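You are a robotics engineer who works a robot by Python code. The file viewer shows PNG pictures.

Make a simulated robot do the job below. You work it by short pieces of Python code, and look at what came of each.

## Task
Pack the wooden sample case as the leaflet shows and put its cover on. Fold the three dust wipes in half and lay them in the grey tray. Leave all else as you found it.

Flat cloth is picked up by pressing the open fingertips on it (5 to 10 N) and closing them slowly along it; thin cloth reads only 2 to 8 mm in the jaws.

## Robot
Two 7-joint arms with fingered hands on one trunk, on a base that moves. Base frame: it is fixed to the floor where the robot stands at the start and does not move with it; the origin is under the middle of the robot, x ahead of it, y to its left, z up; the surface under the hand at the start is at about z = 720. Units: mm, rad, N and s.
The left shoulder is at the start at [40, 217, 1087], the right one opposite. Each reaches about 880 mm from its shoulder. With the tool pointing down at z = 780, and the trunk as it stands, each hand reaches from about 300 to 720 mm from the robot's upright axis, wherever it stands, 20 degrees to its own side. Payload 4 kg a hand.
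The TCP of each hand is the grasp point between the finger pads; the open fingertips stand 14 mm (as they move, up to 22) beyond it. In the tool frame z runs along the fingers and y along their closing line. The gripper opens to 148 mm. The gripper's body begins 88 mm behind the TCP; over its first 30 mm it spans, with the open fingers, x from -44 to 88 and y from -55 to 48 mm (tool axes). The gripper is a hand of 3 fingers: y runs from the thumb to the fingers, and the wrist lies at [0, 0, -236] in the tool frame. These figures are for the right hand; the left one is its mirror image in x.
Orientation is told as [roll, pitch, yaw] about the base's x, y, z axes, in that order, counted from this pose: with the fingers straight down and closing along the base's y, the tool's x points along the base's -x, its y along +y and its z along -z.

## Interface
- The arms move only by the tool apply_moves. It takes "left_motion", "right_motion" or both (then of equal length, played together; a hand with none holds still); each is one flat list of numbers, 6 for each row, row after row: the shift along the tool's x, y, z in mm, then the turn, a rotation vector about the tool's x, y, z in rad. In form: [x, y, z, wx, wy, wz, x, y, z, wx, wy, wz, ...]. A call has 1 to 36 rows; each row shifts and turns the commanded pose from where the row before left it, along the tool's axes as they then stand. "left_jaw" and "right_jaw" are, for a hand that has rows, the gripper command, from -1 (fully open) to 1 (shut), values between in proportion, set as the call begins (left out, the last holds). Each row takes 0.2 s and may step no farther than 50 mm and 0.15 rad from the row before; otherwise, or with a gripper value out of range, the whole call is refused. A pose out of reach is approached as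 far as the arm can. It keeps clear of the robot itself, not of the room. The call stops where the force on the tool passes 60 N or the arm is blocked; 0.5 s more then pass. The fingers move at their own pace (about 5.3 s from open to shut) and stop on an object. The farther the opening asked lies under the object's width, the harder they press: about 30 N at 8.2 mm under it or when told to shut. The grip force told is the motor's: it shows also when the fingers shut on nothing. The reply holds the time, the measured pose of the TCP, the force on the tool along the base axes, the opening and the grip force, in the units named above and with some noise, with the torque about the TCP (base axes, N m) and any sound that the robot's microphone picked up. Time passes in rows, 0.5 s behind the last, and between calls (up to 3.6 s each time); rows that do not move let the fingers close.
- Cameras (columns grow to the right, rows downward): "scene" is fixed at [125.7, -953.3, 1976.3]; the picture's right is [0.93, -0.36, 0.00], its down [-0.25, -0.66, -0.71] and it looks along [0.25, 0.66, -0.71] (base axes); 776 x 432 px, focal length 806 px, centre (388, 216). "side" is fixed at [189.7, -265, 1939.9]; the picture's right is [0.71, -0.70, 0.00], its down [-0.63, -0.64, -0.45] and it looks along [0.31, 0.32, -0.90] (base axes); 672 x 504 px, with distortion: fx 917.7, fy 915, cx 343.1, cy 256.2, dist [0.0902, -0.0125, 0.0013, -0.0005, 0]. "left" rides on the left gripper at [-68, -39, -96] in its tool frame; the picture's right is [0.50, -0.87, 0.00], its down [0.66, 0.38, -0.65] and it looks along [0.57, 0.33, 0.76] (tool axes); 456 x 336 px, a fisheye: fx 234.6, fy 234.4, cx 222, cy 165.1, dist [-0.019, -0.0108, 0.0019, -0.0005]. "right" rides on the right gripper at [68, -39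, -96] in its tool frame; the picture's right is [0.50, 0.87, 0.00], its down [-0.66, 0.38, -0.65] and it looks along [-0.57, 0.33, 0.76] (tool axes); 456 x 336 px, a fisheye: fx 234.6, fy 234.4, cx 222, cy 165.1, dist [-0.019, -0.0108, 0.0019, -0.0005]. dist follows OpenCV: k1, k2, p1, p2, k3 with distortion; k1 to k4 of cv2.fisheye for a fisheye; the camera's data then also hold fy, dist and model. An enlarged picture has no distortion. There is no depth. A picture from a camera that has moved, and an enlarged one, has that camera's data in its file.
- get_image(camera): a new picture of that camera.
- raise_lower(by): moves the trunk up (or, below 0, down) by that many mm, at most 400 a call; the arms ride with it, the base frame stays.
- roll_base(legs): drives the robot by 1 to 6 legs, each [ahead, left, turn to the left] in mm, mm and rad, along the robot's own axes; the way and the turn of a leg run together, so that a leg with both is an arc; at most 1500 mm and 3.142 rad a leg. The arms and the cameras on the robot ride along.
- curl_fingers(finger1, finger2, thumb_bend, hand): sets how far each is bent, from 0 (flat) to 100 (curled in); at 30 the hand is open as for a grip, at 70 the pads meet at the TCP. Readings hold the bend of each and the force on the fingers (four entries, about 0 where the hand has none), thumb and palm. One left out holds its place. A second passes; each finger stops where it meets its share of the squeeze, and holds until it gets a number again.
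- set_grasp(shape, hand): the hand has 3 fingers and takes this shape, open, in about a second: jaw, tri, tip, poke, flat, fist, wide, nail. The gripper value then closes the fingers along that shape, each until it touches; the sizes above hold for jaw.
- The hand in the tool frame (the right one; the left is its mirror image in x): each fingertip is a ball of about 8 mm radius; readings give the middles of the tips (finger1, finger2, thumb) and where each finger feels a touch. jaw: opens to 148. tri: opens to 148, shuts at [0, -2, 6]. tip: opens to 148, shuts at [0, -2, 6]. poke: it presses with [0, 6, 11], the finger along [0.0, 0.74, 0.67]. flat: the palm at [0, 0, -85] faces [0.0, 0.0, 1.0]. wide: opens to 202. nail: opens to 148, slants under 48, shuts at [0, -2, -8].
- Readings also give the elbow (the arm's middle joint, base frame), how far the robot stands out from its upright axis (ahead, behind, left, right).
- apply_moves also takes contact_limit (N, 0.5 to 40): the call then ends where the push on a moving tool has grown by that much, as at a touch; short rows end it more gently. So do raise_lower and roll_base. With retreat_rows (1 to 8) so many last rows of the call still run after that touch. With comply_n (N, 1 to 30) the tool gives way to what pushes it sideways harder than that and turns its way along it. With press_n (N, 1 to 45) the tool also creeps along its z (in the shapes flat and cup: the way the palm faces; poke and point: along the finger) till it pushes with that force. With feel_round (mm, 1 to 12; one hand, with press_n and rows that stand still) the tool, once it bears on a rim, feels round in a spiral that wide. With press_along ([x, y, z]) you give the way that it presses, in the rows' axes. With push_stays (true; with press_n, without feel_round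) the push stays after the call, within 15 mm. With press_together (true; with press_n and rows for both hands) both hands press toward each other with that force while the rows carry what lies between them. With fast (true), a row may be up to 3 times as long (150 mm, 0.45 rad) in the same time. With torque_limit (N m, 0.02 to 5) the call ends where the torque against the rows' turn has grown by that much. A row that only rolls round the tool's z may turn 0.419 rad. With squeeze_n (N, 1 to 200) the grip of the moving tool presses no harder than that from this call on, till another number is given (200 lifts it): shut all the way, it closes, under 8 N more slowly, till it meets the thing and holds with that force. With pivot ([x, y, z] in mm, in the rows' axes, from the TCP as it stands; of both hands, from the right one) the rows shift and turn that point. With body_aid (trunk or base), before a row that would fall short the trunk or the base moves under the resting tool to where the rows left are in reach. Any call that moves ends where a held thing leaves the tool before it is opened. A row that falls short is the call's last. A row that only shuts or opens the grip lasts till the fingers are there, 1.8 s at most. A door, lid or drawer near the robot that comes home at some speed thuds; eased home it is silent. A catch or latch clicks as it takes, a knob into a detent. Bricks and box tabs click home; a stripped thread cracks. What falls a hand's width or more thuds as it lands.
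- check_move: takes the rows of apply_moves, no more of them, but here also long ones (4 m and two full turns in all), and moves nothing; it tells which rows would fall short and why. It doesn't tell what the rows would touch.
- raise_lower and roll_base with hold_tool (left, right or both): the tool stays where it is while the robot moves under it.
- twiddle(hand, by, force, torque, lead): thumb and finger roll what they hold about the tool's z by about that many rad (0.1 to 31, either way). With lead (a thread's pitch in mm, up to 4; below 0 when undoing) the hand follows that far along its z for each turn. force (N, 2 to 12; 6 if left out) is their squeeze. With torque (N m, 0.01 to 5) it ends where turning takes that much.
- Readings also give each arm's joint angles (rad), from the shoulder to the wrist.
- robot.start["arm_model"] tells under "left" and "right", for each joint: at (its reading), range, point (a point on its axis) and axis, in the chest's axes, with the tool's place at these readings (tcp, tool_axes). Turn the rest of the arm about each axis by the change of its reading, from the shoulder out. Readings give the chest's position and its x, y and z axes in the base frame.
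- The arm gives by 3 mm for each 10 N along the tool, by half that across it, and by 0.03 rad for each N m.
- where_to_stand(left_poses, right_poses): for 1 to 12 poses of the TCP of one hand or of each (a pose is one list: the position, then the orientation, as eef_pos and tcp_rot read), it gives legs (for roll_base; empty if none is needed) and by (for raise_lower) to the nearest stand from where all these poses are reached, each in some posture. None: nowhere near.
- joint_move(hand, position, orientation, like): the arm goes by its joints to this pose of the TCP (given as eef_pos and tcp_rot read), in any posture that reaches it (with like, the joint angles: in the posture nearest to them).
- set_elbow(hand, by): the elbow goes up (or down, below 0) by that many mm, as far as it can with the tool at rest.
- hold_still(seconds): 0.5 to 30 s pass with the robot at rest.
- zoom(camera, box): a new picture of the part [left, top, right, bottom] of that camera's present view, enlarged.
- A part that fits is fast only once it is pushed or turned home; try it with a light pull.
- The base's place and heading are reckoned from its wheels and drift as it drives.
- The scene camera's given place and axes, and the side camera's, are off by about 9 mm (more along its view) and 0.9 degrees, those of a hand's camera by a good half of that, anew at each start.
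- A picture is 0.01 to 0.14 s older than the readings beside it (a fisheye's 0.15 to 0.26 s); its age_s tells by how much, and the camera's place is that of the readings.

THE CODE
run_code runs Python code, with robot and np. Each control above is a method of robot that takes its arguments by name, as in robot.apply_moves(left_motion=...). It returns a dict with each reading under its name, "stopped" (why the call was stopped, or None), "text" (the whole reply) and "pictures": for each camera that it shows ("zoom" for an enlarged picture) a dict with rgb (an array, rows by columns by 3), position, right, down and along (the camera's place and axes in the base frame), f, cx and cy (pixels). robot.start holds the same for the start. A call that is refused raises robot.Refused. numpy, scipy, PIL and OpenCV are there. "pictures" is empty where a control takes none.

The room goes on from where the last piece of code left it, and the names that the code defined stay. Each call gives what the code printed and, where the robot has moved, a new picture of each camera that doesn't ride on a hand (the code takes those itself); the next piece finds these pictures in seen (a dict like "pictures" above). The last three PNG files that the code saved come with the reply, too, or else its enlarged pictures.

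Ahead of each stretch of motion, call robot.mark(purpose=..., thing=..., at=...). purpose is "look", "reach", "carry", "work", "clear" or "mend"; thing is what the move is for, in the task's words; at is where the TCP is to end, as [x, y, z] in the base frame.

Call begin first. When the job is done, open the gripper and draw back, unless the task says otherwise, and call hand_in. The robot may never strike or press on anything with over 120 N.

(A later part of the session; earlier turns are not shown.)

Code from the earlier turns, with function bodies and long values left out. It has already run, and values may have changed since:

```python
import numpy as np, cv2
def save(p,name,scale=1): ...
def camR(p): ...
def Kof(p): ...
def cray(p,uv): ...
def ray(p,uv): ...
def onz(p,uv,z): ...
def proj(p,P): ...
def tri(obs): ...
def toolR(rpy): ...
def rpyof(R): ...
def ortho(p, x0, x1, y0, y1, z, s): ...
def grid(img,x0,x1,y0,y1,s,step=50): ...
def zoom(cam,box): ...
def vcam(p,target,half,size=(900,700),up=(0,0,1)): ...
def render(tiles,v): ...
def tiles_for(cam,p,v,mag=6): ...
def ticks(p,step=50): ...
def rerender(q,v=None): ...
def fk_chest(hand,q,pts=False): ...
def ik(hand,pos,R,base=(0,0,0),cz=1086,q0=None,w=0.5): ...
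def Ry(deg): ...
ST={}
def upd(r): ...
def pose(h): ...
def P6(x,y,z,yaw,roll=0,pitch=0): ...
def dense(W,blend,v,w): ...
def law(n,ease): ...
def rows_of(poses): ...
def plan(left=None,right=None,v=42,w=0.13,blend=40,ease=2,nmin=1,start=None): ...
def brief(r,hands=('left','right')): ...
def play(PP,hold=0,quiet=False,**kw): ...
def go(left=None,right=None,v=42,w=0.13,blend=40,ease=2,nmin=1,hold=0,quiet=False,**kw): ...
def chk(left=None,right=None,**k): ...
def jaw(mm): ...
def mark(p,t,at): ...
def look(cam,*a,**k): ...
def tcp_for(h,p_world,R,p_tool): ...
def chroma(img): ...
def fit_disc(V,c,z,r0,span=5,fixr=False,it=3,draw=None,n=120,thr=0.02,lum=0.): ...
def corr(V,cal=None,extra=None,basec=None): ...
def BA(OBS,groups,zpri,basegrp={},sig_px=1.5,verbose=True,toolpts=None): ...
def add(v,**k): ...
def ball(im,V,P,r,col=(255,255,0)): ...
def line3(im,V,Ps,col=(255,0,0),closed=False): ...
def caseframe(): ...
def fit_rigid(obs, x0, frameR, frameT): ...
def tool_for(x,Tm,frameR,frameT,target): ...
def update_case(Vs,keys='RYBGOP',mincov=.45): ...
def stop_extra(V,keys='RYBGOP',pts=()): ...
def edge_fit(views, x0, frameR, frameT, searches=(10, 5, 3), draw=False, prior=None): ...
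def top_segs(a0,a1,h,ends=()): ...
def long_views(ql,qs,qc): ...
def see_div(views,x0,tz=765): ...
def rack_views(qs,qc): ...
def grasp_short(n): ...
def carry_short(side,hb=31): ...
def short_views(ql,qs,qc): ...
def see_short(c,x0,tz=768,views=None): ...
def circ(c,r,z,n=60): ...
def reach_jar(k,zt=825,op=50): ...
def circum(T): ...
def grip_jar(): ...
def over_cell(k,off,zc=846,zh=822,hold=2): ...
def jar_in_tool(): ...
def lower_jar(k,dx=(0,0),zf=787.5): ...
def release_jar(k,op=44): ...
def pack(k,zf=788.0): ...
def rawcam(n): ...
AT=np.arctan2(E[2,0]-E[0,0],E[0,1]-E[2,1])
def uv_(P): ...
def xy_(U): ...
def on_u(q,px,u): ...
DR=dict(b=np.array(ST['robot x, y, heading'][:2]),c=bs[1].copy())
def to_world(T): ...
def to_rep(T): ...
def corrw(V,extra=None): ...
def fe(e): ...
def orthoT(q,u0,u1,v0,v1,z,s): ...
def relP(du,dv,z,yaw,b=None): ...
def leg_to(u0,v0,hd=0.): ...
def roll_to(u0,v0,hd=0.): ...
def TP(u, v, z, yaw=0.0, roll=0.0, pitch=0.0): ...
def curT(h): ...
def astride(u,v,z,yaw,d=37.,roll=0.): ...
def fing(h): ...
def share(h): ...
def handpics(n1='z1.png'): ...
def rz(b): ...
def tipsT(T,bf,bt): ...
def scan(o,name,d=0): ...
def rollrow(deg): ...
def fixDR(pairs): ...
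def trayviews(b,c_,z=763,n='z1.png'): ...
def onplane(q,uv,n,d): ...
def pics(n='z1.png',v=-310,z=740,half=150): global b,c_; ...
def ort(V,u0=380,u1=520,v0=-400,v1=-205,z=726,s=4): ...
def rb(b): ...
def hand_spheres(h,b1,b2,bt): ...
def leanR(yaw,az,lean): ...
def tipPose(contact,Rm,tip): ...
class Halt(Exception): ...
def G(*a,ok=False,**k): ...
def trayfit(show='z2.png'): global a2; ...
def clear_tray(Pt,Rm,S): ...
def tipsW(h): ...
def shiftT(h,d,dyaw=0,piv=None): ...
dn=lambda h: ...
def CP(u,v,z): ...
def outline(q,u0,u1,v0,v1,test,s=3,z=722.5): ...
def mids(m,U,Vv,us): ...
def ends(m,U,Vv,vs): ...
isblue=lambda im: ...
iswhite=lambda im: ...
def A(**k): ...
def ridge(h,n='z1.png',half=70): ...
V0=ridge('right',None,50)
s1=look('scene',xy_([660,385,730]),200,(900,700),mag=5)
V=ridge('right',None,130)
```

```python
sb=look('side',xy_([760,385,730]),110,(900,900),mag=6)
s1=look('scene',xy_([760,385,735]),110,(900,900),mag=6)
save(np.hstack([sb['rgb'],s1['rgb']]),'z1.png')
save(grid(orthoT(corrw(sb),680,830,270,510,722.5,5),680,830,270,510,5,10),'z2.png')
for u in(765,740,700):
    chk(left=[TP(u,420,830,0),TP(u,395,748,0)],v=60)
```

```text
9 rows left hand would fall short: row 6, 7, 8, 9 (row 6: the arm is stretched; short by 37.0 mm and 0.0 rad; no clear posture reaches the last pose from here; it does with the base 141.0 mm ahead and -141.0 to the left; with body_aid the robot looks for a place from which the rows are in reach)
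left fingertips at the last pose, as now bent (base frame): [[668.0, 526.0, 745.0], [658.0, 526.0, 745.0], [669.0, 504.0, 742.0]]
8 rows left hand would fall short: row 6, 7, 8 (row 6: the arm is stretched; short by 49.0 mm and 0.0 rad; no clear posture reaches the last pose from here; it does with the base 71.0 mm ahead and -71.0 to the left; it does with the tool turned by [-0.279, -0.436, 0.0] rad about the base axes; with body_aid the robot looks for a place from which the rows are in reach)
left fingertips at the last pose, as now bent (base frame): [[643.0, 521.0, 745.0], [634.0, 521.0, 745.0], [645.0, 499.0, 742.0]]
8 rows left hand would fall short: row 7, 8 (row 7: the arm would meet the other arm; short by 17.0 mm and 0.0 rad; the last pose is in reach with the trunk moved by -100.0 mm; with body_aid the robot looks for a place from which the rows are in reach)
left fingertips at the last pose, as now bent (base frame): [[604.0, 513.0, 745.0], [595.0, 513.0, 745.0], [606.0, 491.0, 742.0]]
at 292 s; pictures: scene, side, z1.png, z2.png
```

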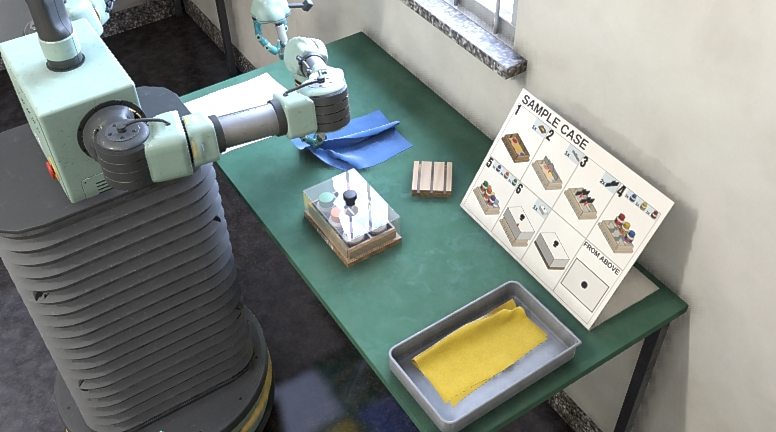

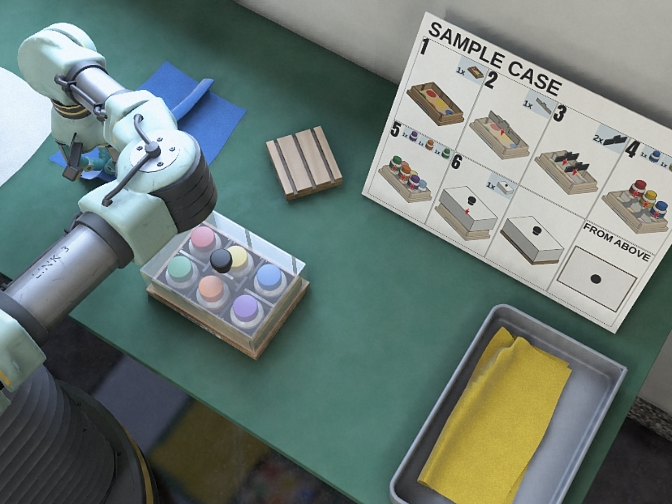

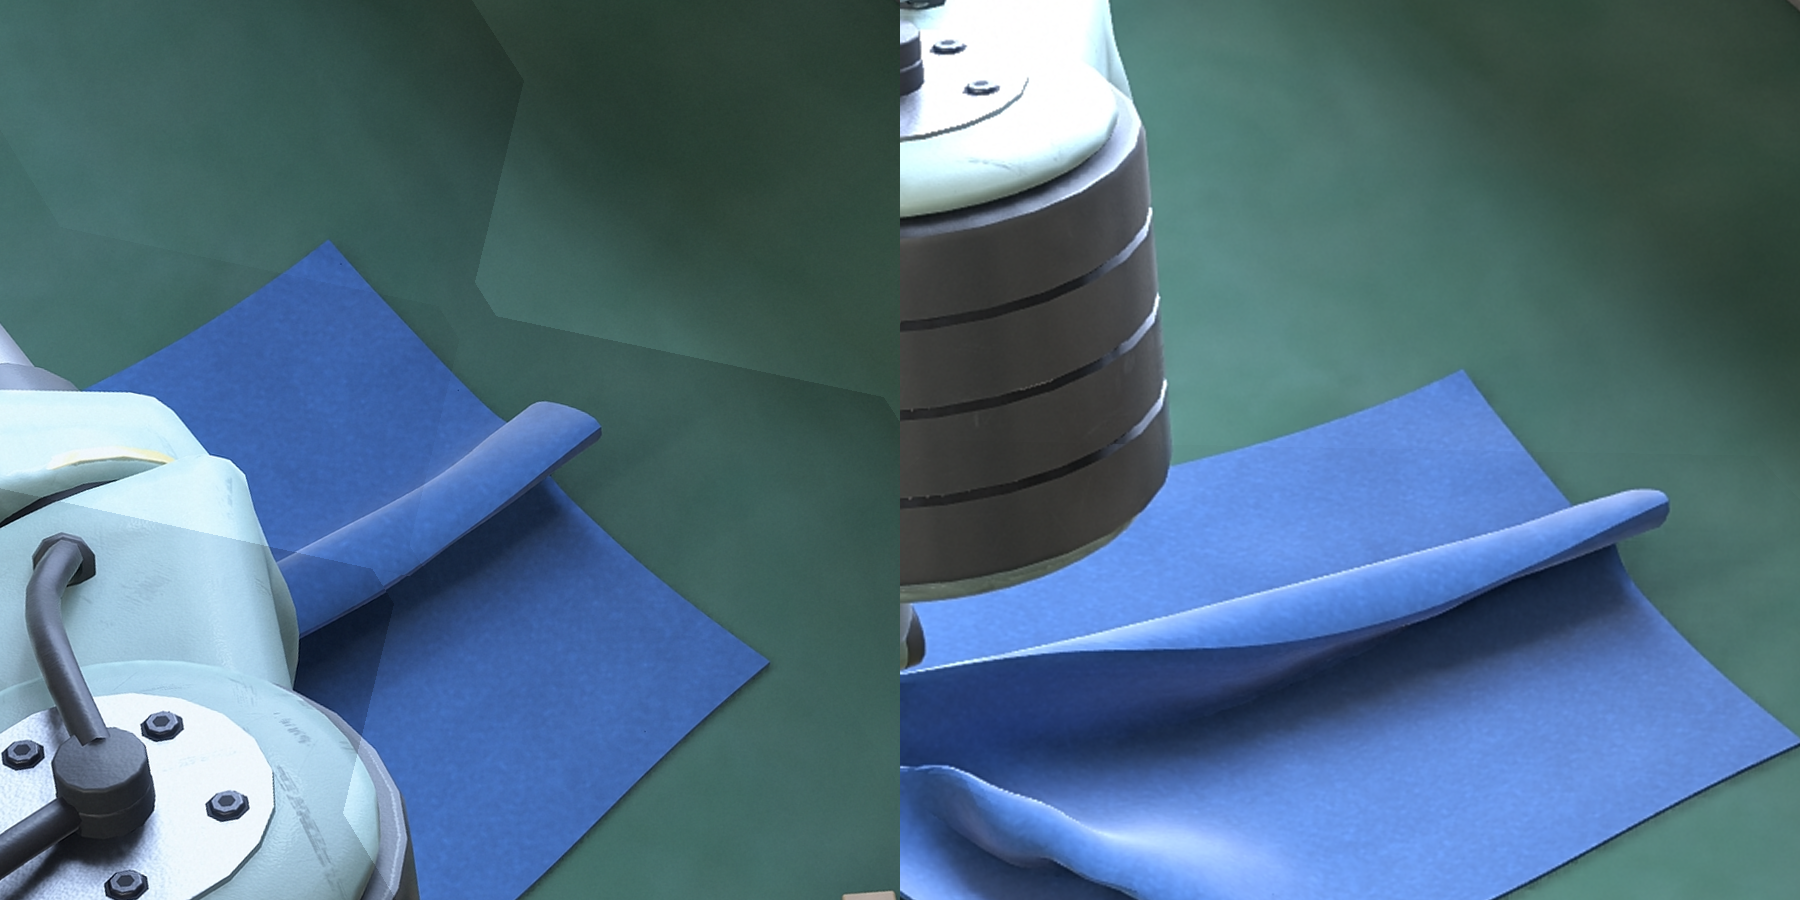

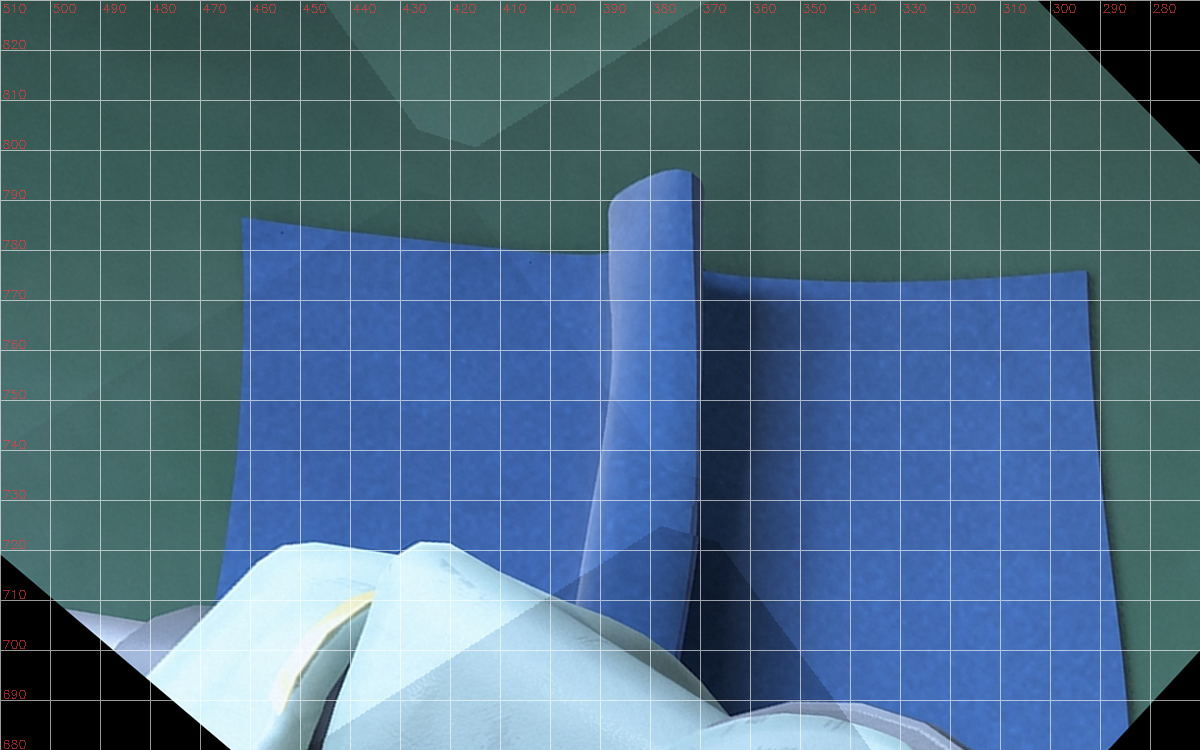

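```python
def chk2(**k):
    PP=plan(**k);t=robot.check_move(**{h+'_motion':rows_of(P) for h,P in PP.items()})['text'];print(len(next(iter(PP.values())))-1,t.split('\n')[0][:230])
for du,pl,pr in((0,-16,-14),(0,-22,-20),(-20,-16,-14),(-20,-12,-10),(-35,-10,-8)):
    print(du,pl,pr,end=' ')
    chk2(left=[TP(720+du,500,840,0,0,pl),TP(755+du,385,810,0,0,pl),TP(755+du,375,748,0,0,pl)],right=[TP(560+du,400,766,0,0,pr),TP(560+du,400,766,0,0,pr)+[0,0,.01,0,0,0]],v=60)
save(sb,'z1.png')
```

```text
0 -16 -14 9 left hand would fall short: row 8, 9 (row 8: the arm would meet the other arm; short by 6.0 mm and 0.0 rad; the last pose is in reach with the trunk moved by -100.0 mm; with body_aid the robot looks for a place from which the rows
0 -22 -20 9 every row is in reach
-20 -16 -14 8 every row is in reach
-20 -12 -10 8 left hand would fall short: row 8 (row 8: the arm would meet the other arm; short by 10.0 mm and 0.0 rad; the last pose is in reach with the trunk moved by -100.0 mm; with body_aid the robot looks for a place from which the rows a
-35 -10 -8 8 every row is in reach
at 296 s; pictures: scene, side, z1.png
```

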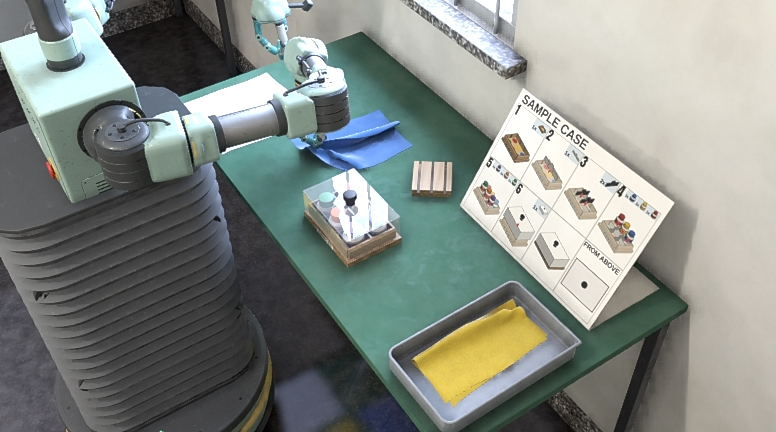

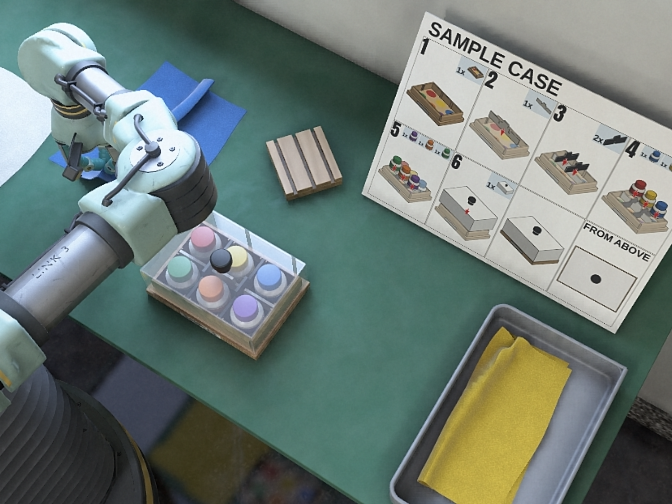

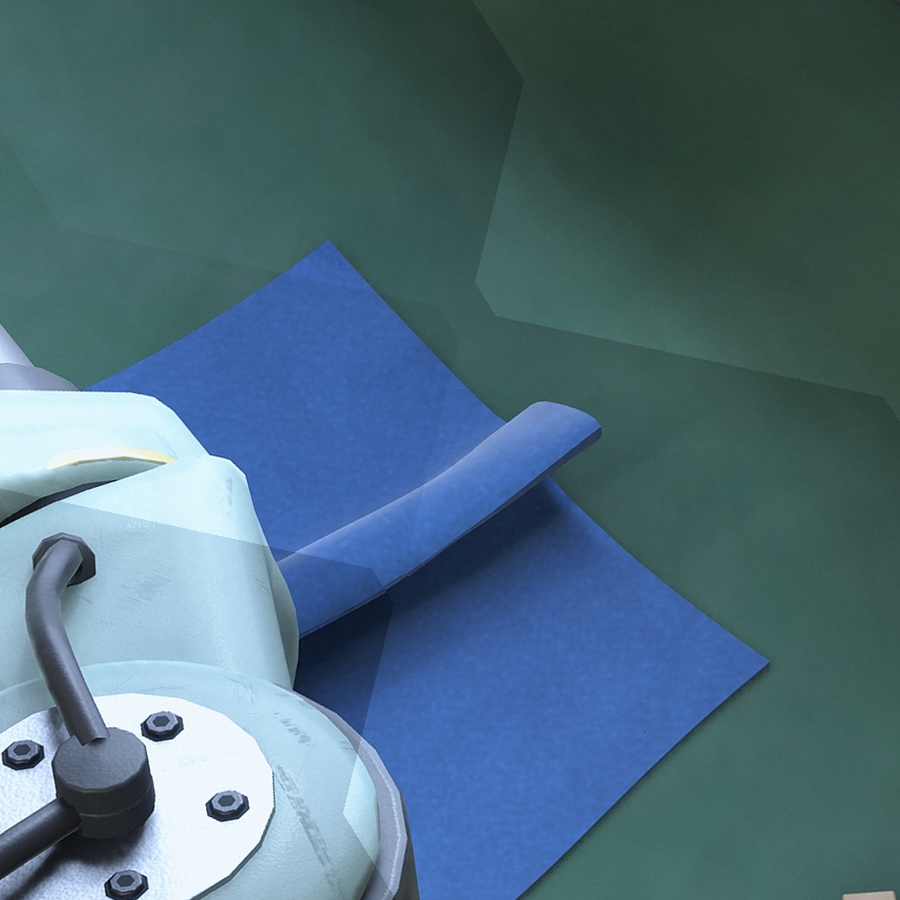

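```python
bw=to_world(np.r_[ST['robot x, y, heading'][:2],0,0,0,ST['robot x, y, heading'][2]]);print(uv_(bw[:3]),np.degrees(bw[5]-AT))
mark('reach','blue dust wipe',TP(755,375,748,0,0,-9))
r=upd(robot.roll_base(legs=[[38,0,0]],hold_tool='right'));brief(r)
if r.get('stopped'): raise Halt(r['stopped'])
b_=np.array(ST['robot x, y, heading']);w=to_world(np.r_[b_[:2],0,0,0,b_[2]]);print('base uv',uv_(w[:3]),np.degrees(w[5]-AT));DR['c']=np.r_[w[:2]-b_[:2],DR['c'][2]];DR['b']=b_[:2].copy()
print(curT('left'),curT('right'))
for pl,pr in((-5,0),(-9,-7),(-12,-10),(-9,0)):
    print(pl,pr,end=' ')
    chk2(left=[TP(735,500,840,0,0,pl),TP(755,380,800,0,0,pl),TP(755,372,748,0,0,pl)],right=[TP(560,400,766,0,0,pr)],v=60)
save(sb,'z1.png')
```

```text
[ 60.75 407.42   0.  ] -0.2946245619106448
left t=297.6 [486.8 754.8 880.9] [-0.11 -0.23 11.17] F [-0.2  0.  -0.6] M [ 0.   -0.05  0.01] open 7.7 grip 0.0 q [ 1.71  0.71 -1.69  1.59 -2.07  1.87 -1.3 ]
right t=297.6 [459.8 497.  768.4] [ 0.17  0.11 11.8 ] F [1.  0.4 0.2] M [-0.07  0.16  0.01] open 1.6 grip 19.5 q [ 1.57  0.23 -1.83  1.7   1.99 -1.57  0.35]
base uv [ 94.17 406.94   0.  ] -0.5238076799629743
[637.92 645.81 880.9   -0.11  -0.23  -0.7 ] [558.48 399.08 768.4    0.17   0.11  -0.07]
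-5 0 8 left hand would fall short: row 7, 8 (row 7: the arm would meet the other arm; short by 25.0 mm and 0.0 rad; no clear posture reaches the last pose from here; it does with the base 71.0 mm ahead and -71.0 to the left; it does with
-9 -7 8 every row is in reach
-12 -10 8 every row is in reach
-9 0 8 left hand would fall short: row 7, 8 (row 7: the arm would meet the other arm; short by 5.0 mm and 0.0 rad; the last pose is in reach with the trunk moved by -50.0 mm; with body_aid the robot looks for a place from which the rows
at 298 s; pictures: scene, side, z1.png
```

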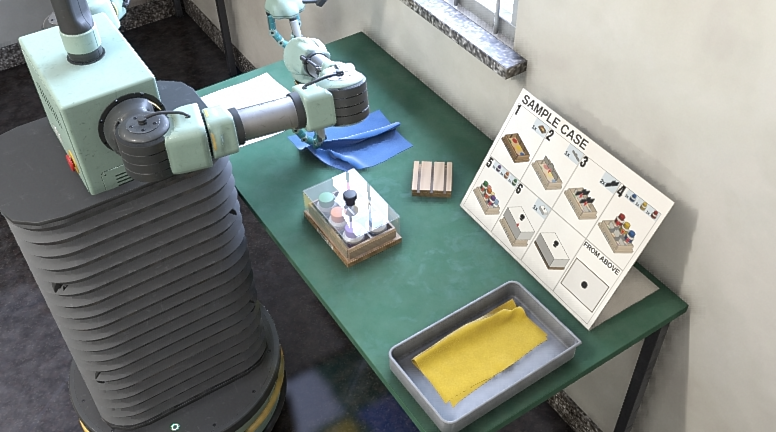

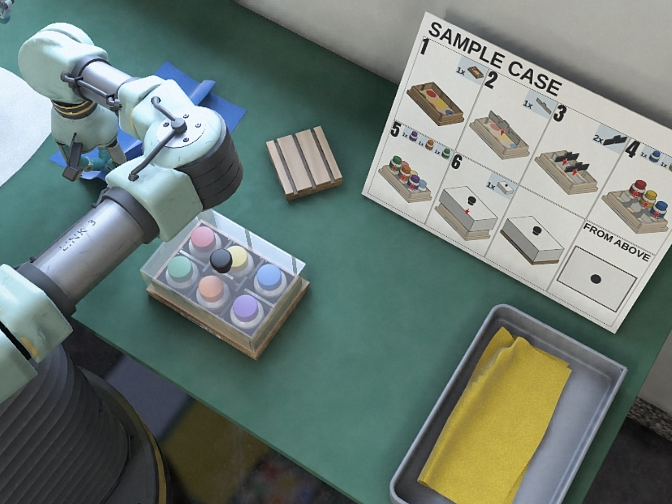

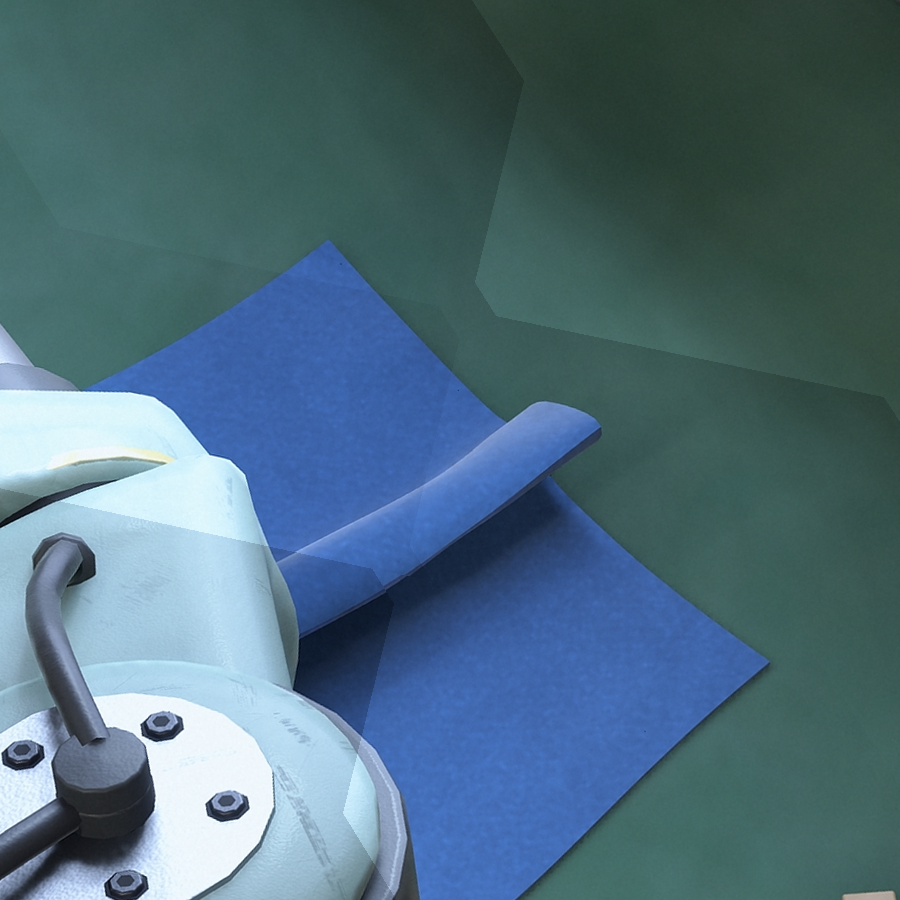

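```python
G(left=[TP(735,500,840,0,0,-10),TP(754,385,805,0,0,-10),TP(755,372,785,0,0,-10)],right=[TP(558,399,768,0,0,-8)],v=40,left_jaw=jaw(56),hold=2)
fing('left');print(tipsW('left'))
b2=look('left',xy_([765,372,740]),100,(1100,900),mag=4)
q=corrw(b2);im=b2['rgb'].copy()
for z in range(722,763,10): line3(im,q,xy_([[779,340,z],[779,400,z]]),(255,0,0))
for v in range(340,401,10): line3(im,q,xy_([[779,v,722],[779,v,762]]),(255,0,0))
save(im,'z1.png')
save(grid(orthoT(q,700,830,270,490,722.5,5),700,830,270,490,5,10),'z2.png')
```

```text
left t=305.4 [658.6 510.4 784.6] [ 0.11 -9.91 11.69] F [0.  0.1 0.4] M [-0.03  0.01  0.02] open 55.1 grip 0.0 q [ 1.49 -0.14 -1.67  0.63 -2.14  1.58 -1.24]
right t=305.4 [459.5 496.4 768.2] [-0.11 -7.91 11.97] F [0.3 0.6 0. ] M [-0.12  0.06  0.02] open 1.6 grip 20.0 q [ 1.58  0.24 -1.86  1.82  1.81 -1.55  0.51]
left [755.78 371.31 784.6    0.11  -9.91  -0.18] bend [55.0, 55.0, 55.0] tips [[-32.4, 18.3, 5.5], [32.3, 18.1, 5.7], [0.1, -35.8, 6.0]] f [0.0, 0.0, 0.0, 0.0, 0.0, 0.0] F [0.0, 0.1, 0.4] M [-0.03, 0.01, 0.02] open 55.1
[[788.7  389.51 784.8 ]
 [725.   389.51 773.46]
 [756.62 335.51 778.6 ]]
at 305 s; pictures: scene, side, z1.png, z2.png
```

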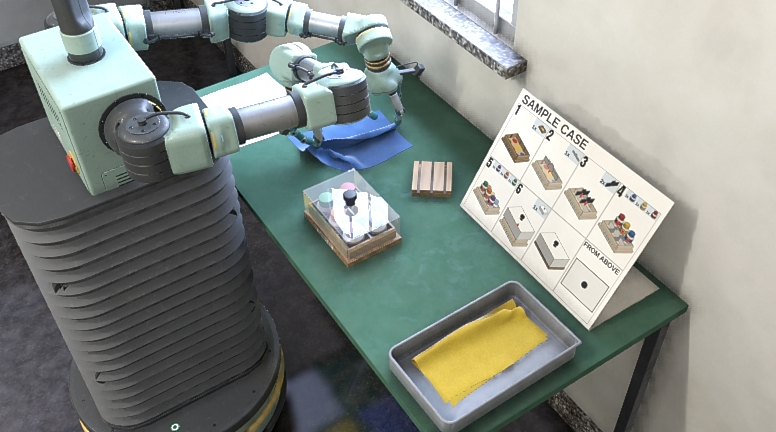

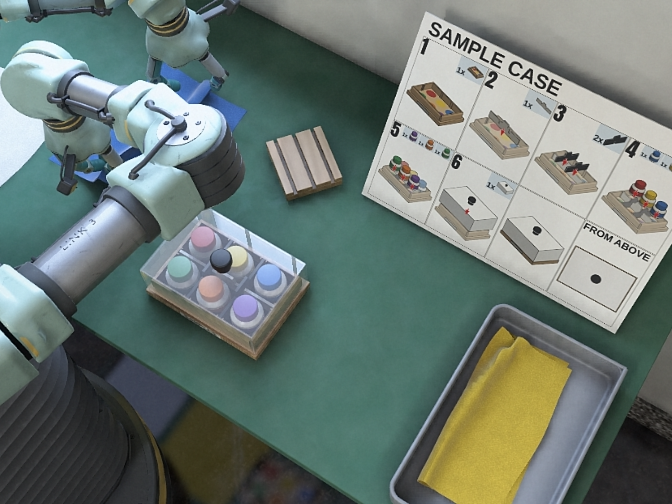

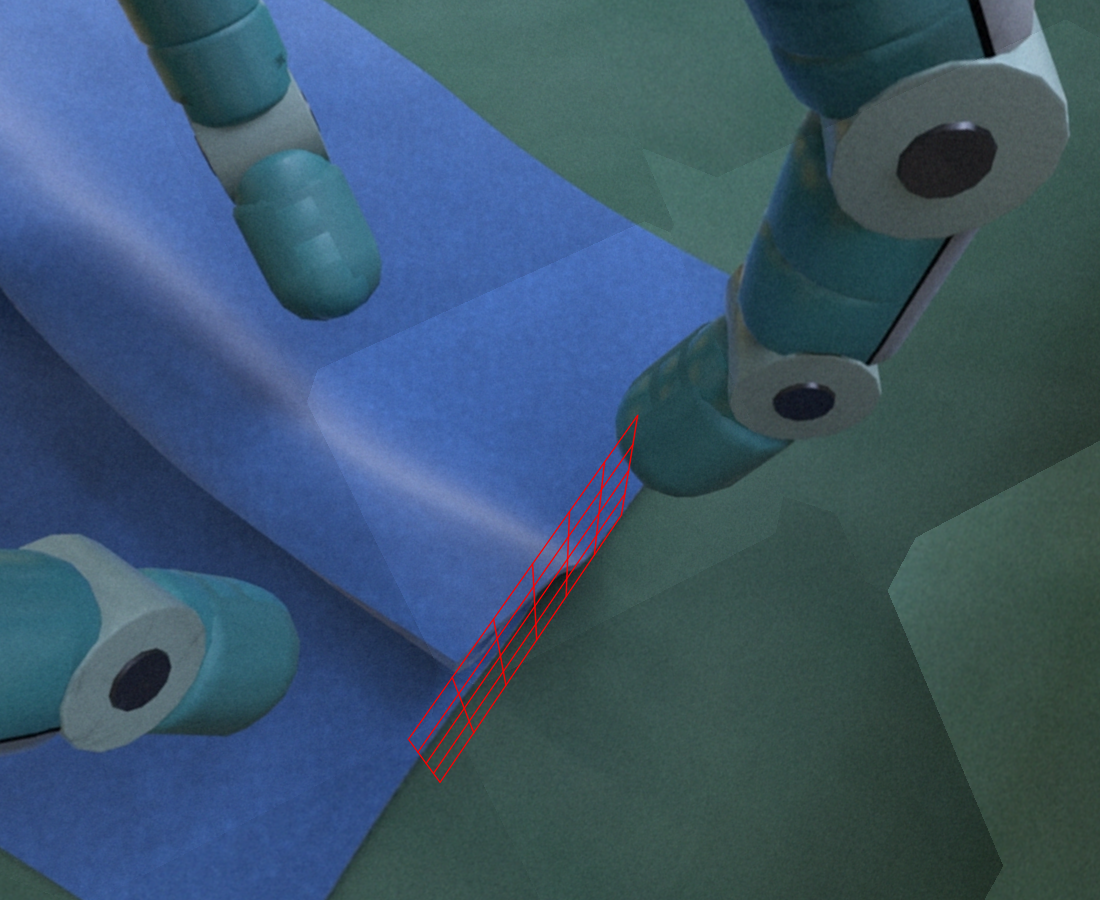

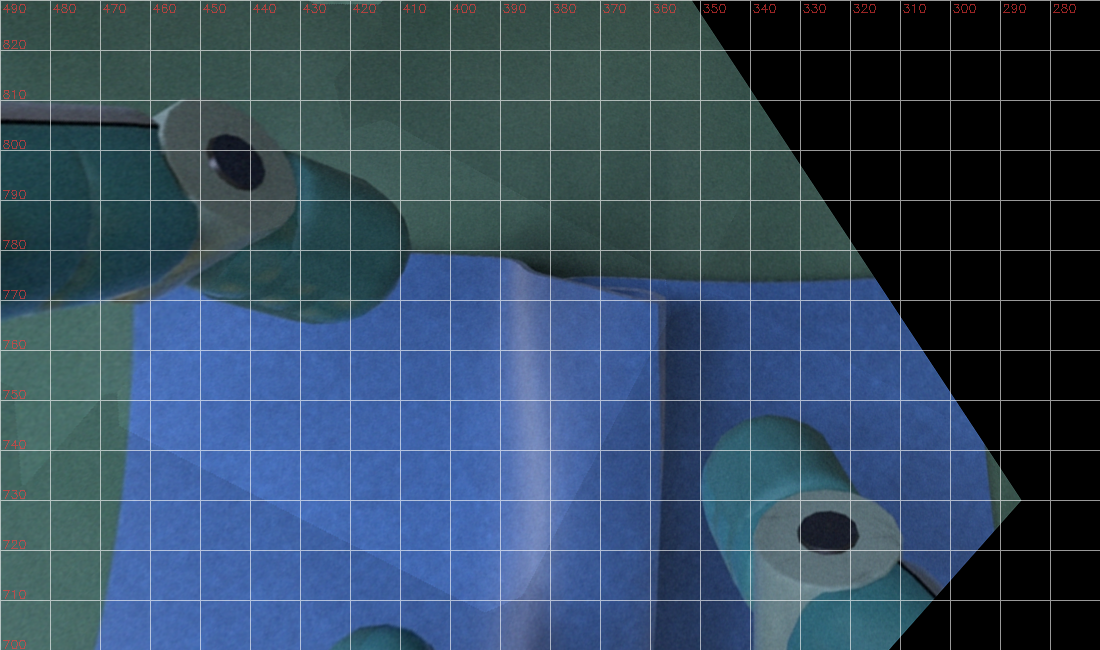

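```python
G(left=[TP(752,373,747,0,0,-10)],v=12,ease=1)
print(tipsW('left'))
A(left_motion=[0.]*6*9,left_jaw=1,squeeze_n=20);fing('left');print(ST['left_grasp_force'])
b2=look('left',xy_([760,372,740]),110,(1100,900),mag=4)
save(b2,'z1.png')
```

```text
left t=306.8 [655.  512.3 747. ] [ 0.11 -9.91 11.69] F [-0.5 -0.1  0.4] M [ 0.01 -0.08  0.01] open 55.1 grip 0.0 q [ 1.42 -0.14 -1.68  0.61 -2.15  1.51 -1.22]
[[785.56 392.11 747.2 ]
 [721.86 392.11 735.86]
 [753.48 338.11 741.  ]]
left [752.2  373.69 747.6    0.11  -9.91  -0.18] bend [69.0, 70.0, 70.0] tips [[-7.2, 5.9, 8.5], [7.4, 5.5, 5.9], [-0.1, -7.9, 7.5]] f [0.0, 0.0, 0.0, 0.0, 0.0, 0.1] F [-0.6, 0.1, 2.3] M [-0.01, 0.02, 0.03] open 0.0
20.2
at 311 s; pictures: scene, side, z1.png
```

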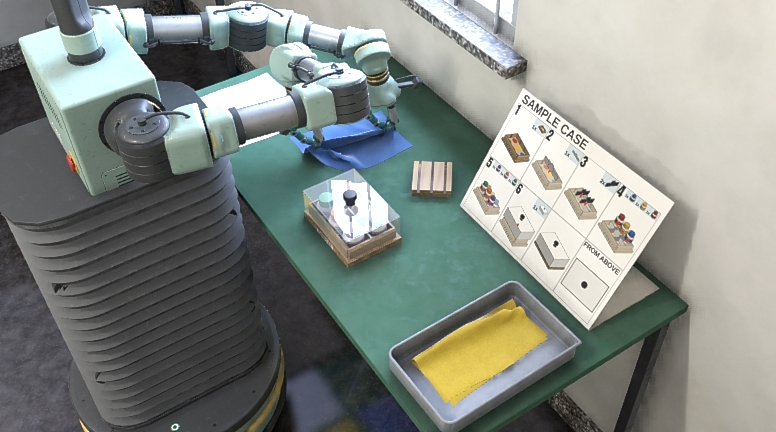

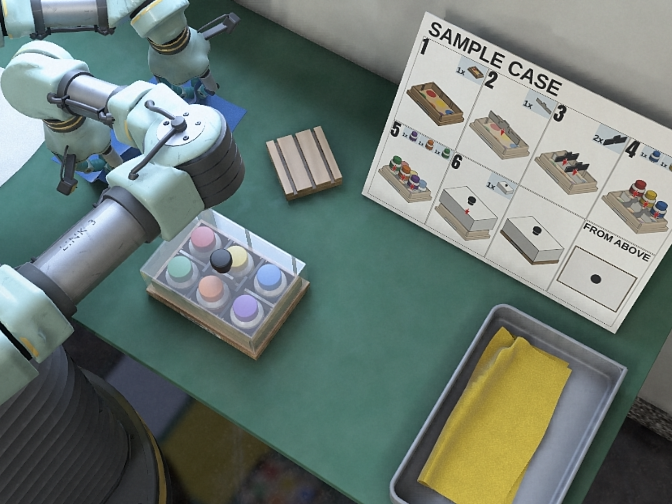

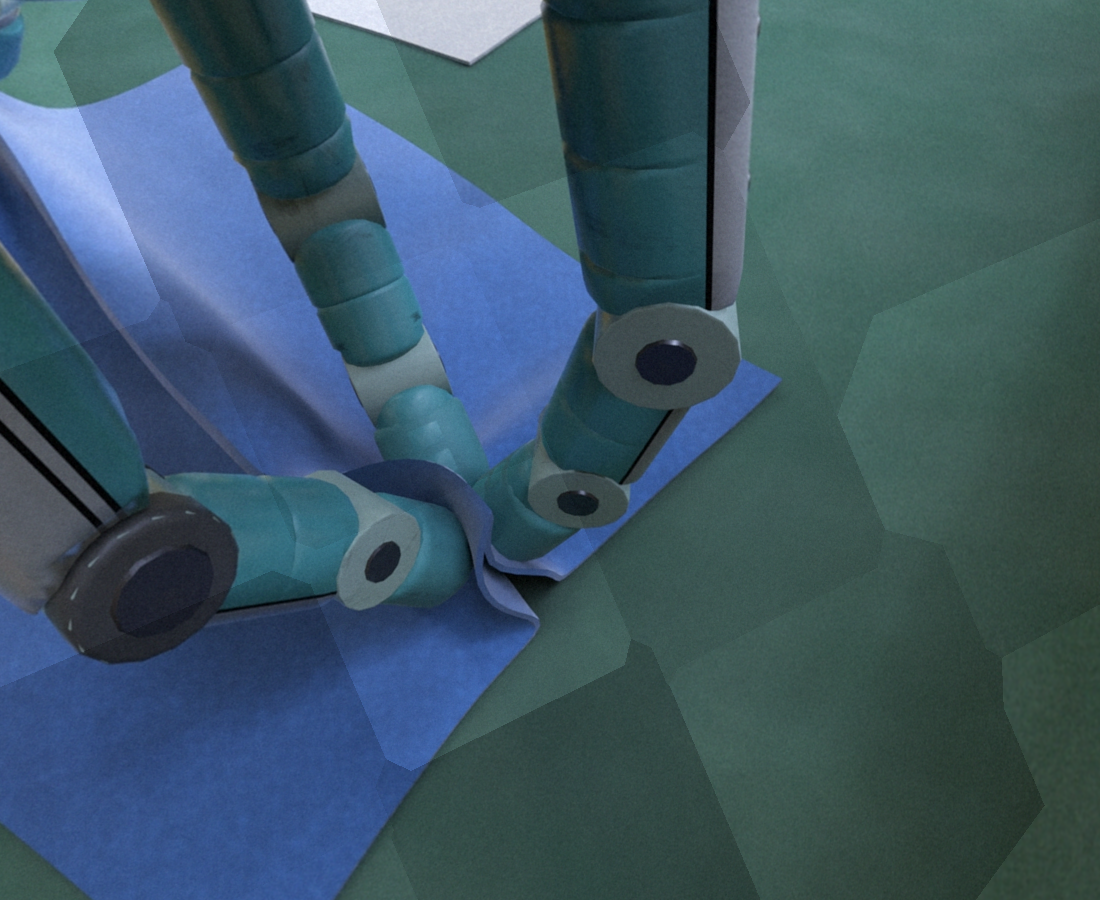

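```python
mark('carry','blue dust wipe',TP(455,407,990,0))
L=[TP(745,380,800,0,0,-9),TP(715,395,880,0,0,-5),TP(652,407,976,0)];R=[TP(551,400,818,0,0,-7),TP(520,403,896,0,0,-4),TP(455,407,990,0)]
chk2(left=L,right=R,v=26)
G(left=L,right=R,v=26,hold=2)
fing('left');fing('right')
a=look('scene',xy_([553,400,925]),170,(800,640),mag=4)
b=look('left',xy_([620,400,920]),150,(700,640),mag=2.5)
c_=look('right',xy_([480,400,920]),150,(700,640),mag=2.5)
save(a,'z1.png');save(np.hstack([b['rgb'],c_['rgb']]),'z2.png')
```

```text
12 every row is in reach
left t=314.7 [548.5 523.3 974.8] [-0.17 -0.11 12.2 ] F [-0.3 -0.1 -0.7] M [ 0.01 -0.05  0.02] open 0.0 grip 20.5 q [ 1.84  0.12 -1.62  1.2  -1.99  2.02 -1.15]
right t=314.7 [357.1 483.7 989.6] [ 0.11  0.   11.92] F [0.2 0.2 0. ] M [-0.02  0.02  0.01] open 1.6 grip 19.9 q [ 2.09  0.25 -1.68  1.99  2.54 -1.67  0.6 ]
left [650.69 406.57 974.8   -0.17  -0.11   0.34] bend [69.0, 70.0, 70.0] tips [[-7.2, 5.9, 8.5], [7.4, 5.5, 5.9], [-0.1, -7.9, 7.5]] f [0.0, 0.0, 0.0, 0.0, 0.0, 0.0] F [-0.3, -0.1, -0.7] M [0.01, -0.05, 0.02] open 0.0
right [455.24 407.18 989.6    0.11   0.     0.05] bend [72.0, 70.0, 69.0] tips [[2.8, 3.6, 2.5], [-7.0, 3.1, 6.0], [0.0, -9.9, 6.0]] f [0.0, 0.1, 0.0, 0.1, 0.1, 0.0] F [0.2, 0.2, 0.0] M [-0.02, 0.02, 0.01] open 1.6
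at 315 s; pictures: scene, side, z1.png, z2.png
```

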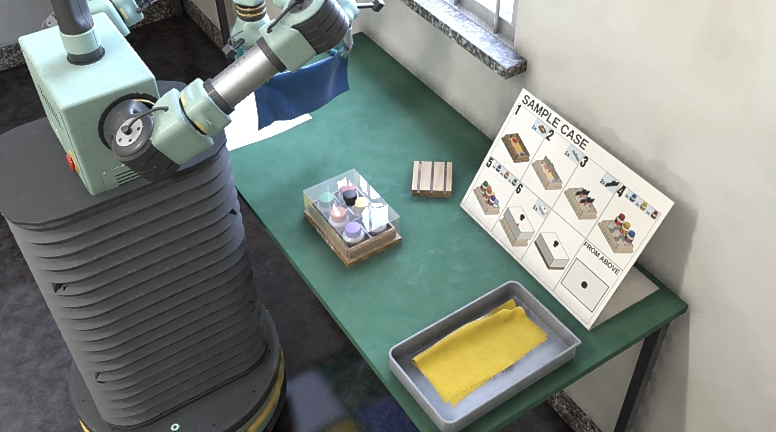

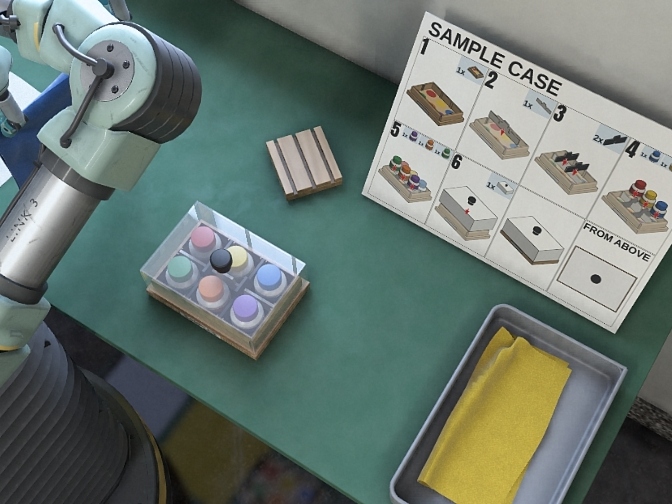

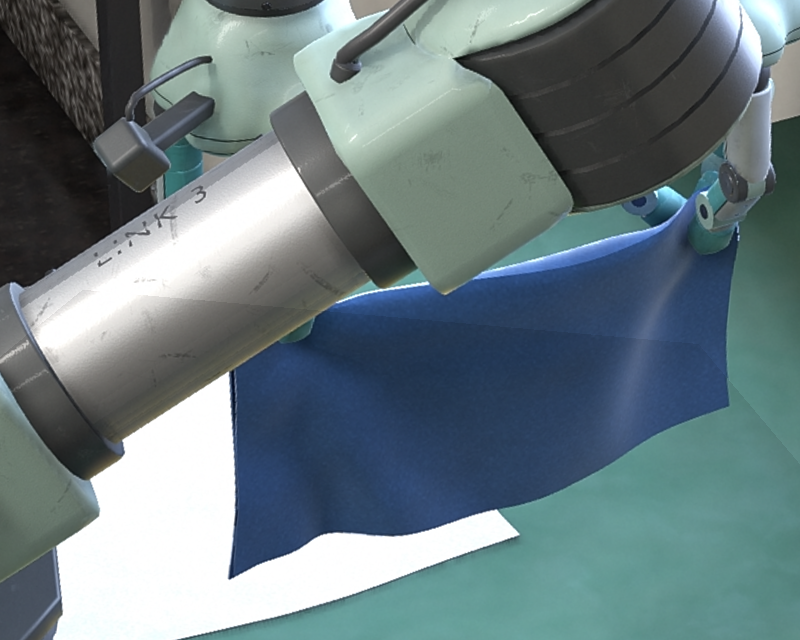

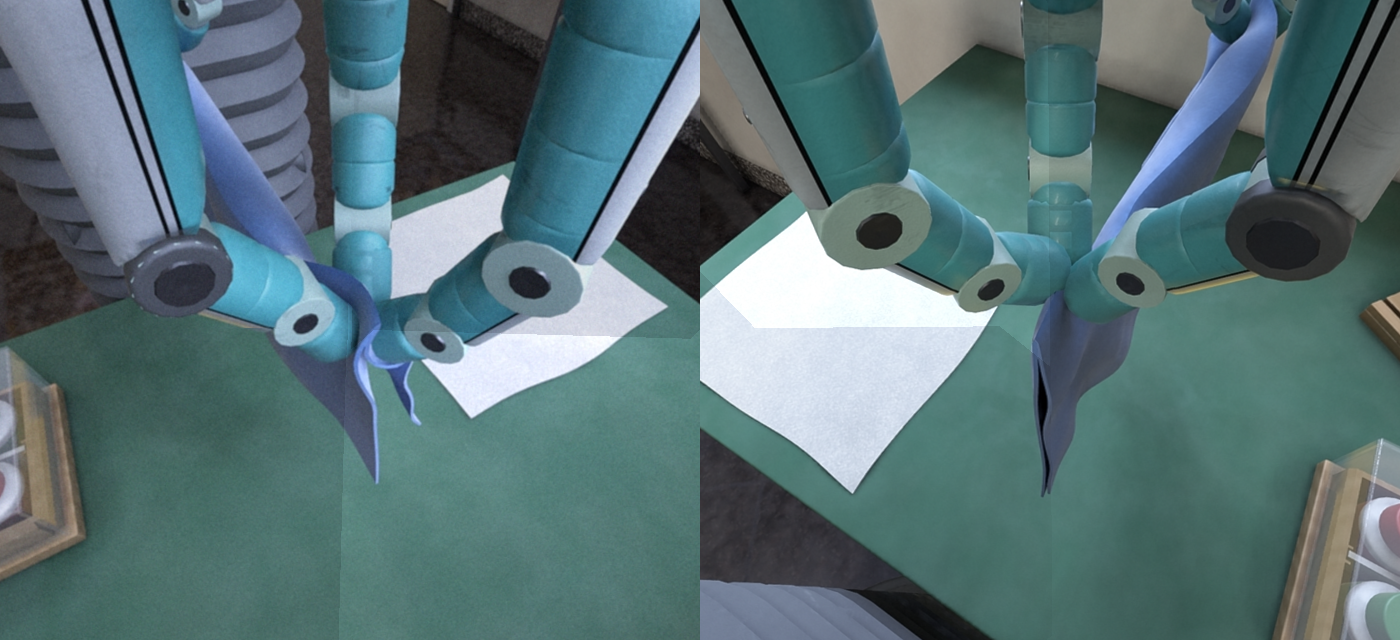

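```python
qa,qb,qc=corrw(a),corrw(b),corrw(c_)
for n,o in dict(N=[(qa,(229,578)),(qc,(343,495))],FR=[(qa,(728,406)),(qb,(378,484))]).items():
    X,e=tri(o);print(n,uv_(X),e)
for z in(850,860,870,880): print(z,uv_(onz(qb,(419,424),z)))
b2=look('left',xy_([665,410,920]),70,(800,700),mag=5)
c2=look('right',xy_([640,410,910]),110,(800,700),mag=6)
save(np.hstack([b2['rgb'],c2['rgb']]),'z1.png')
```

```text
N [422.78 392.81 860.94] [0.02 0.02]
FR [670.74 407.6  863.36] [0.05 0.05]
850 [650.97 445.13 850.  ]
860 [654.12 441.63 860.  ]
870 [657.27 438.13 870.  ]
880 [660.43 434.64 880.  ]
at 315 s; pictures: z1.png
```

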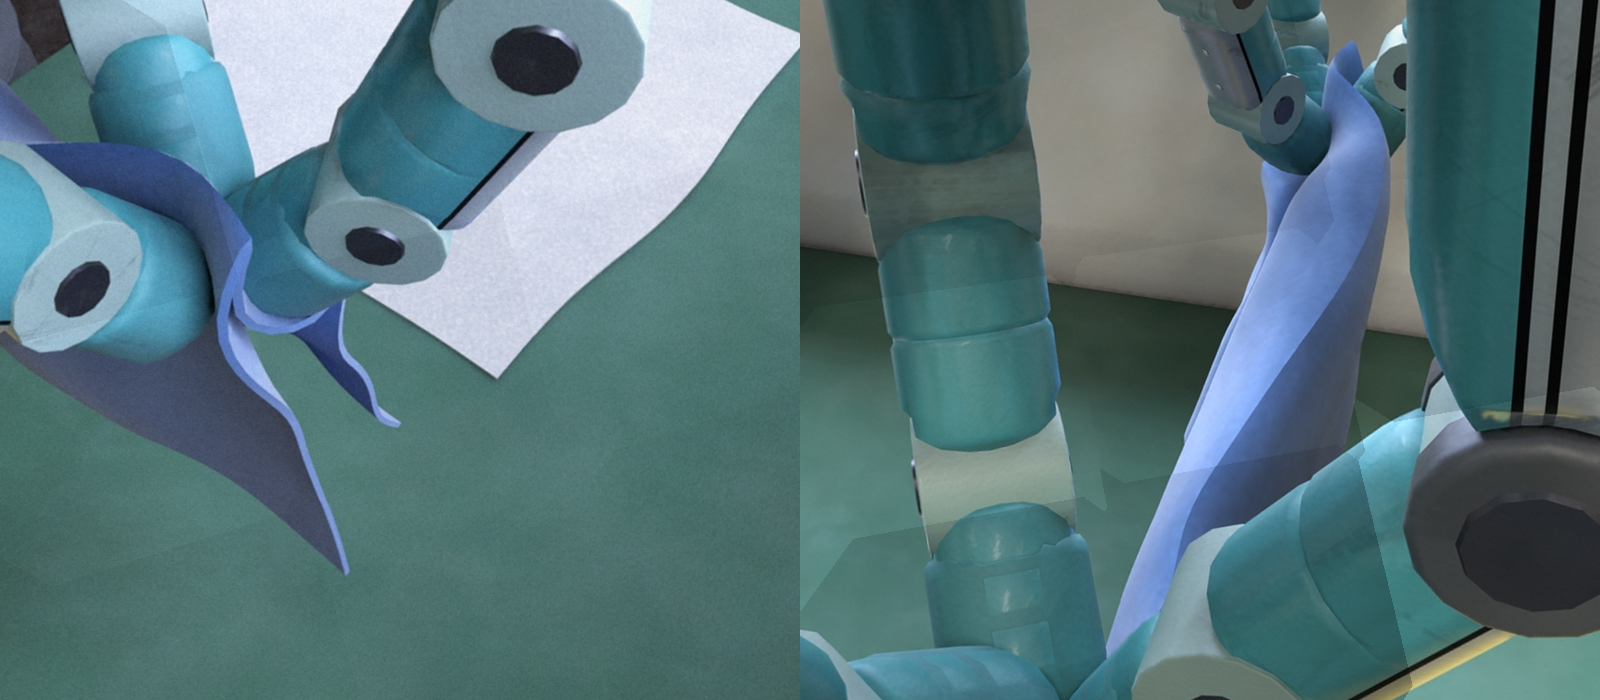

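```python
L=[TP(656,407,972,0,0,-8)];R=[TP(454,407,990,0,0,-3)]
chk2(left=L,right=R,v=5,w=.05)
G(left=L,right=R,v=5,w=.05,ease=1,hold=2)
a=look('scene',xy_([553,400,925]),170,(800,640),mag=4)
b=look('left',xy_([620,400,920]),150,(700,640),mag=2.5)
c_=look('right',xy_([480,400,920]),150,(700,640),mag=2.5)
save(a,'z1.png');save(np.hstack([b['rgb'],c_['rgb']]),'z2.png')
```

```text
4 every row is in reach
left t=316.3 [553.  525.  971.5] [ 0.11 -7.91 11.69] F [-1.9 -0.6  0.4] M [ 0.   -0.01  0.03] open 0.0 grip 20.3 q [ 1.82  0.17 -1.58  1.35 -2.1   1.96 -1.02]
right t=316.3 [356.1 483.3 990.1] [ 0.   -2.98 11.97] F [2.3 0.6 0.6] M [-0.04  0.09  0.02] open 1.6 grip 20.3 q [ 2.11  0.24 -1.68  2.03  2.49 -1.65  0.64]
at 317 s; pictures: scene, side, z1.png, z2.png
```

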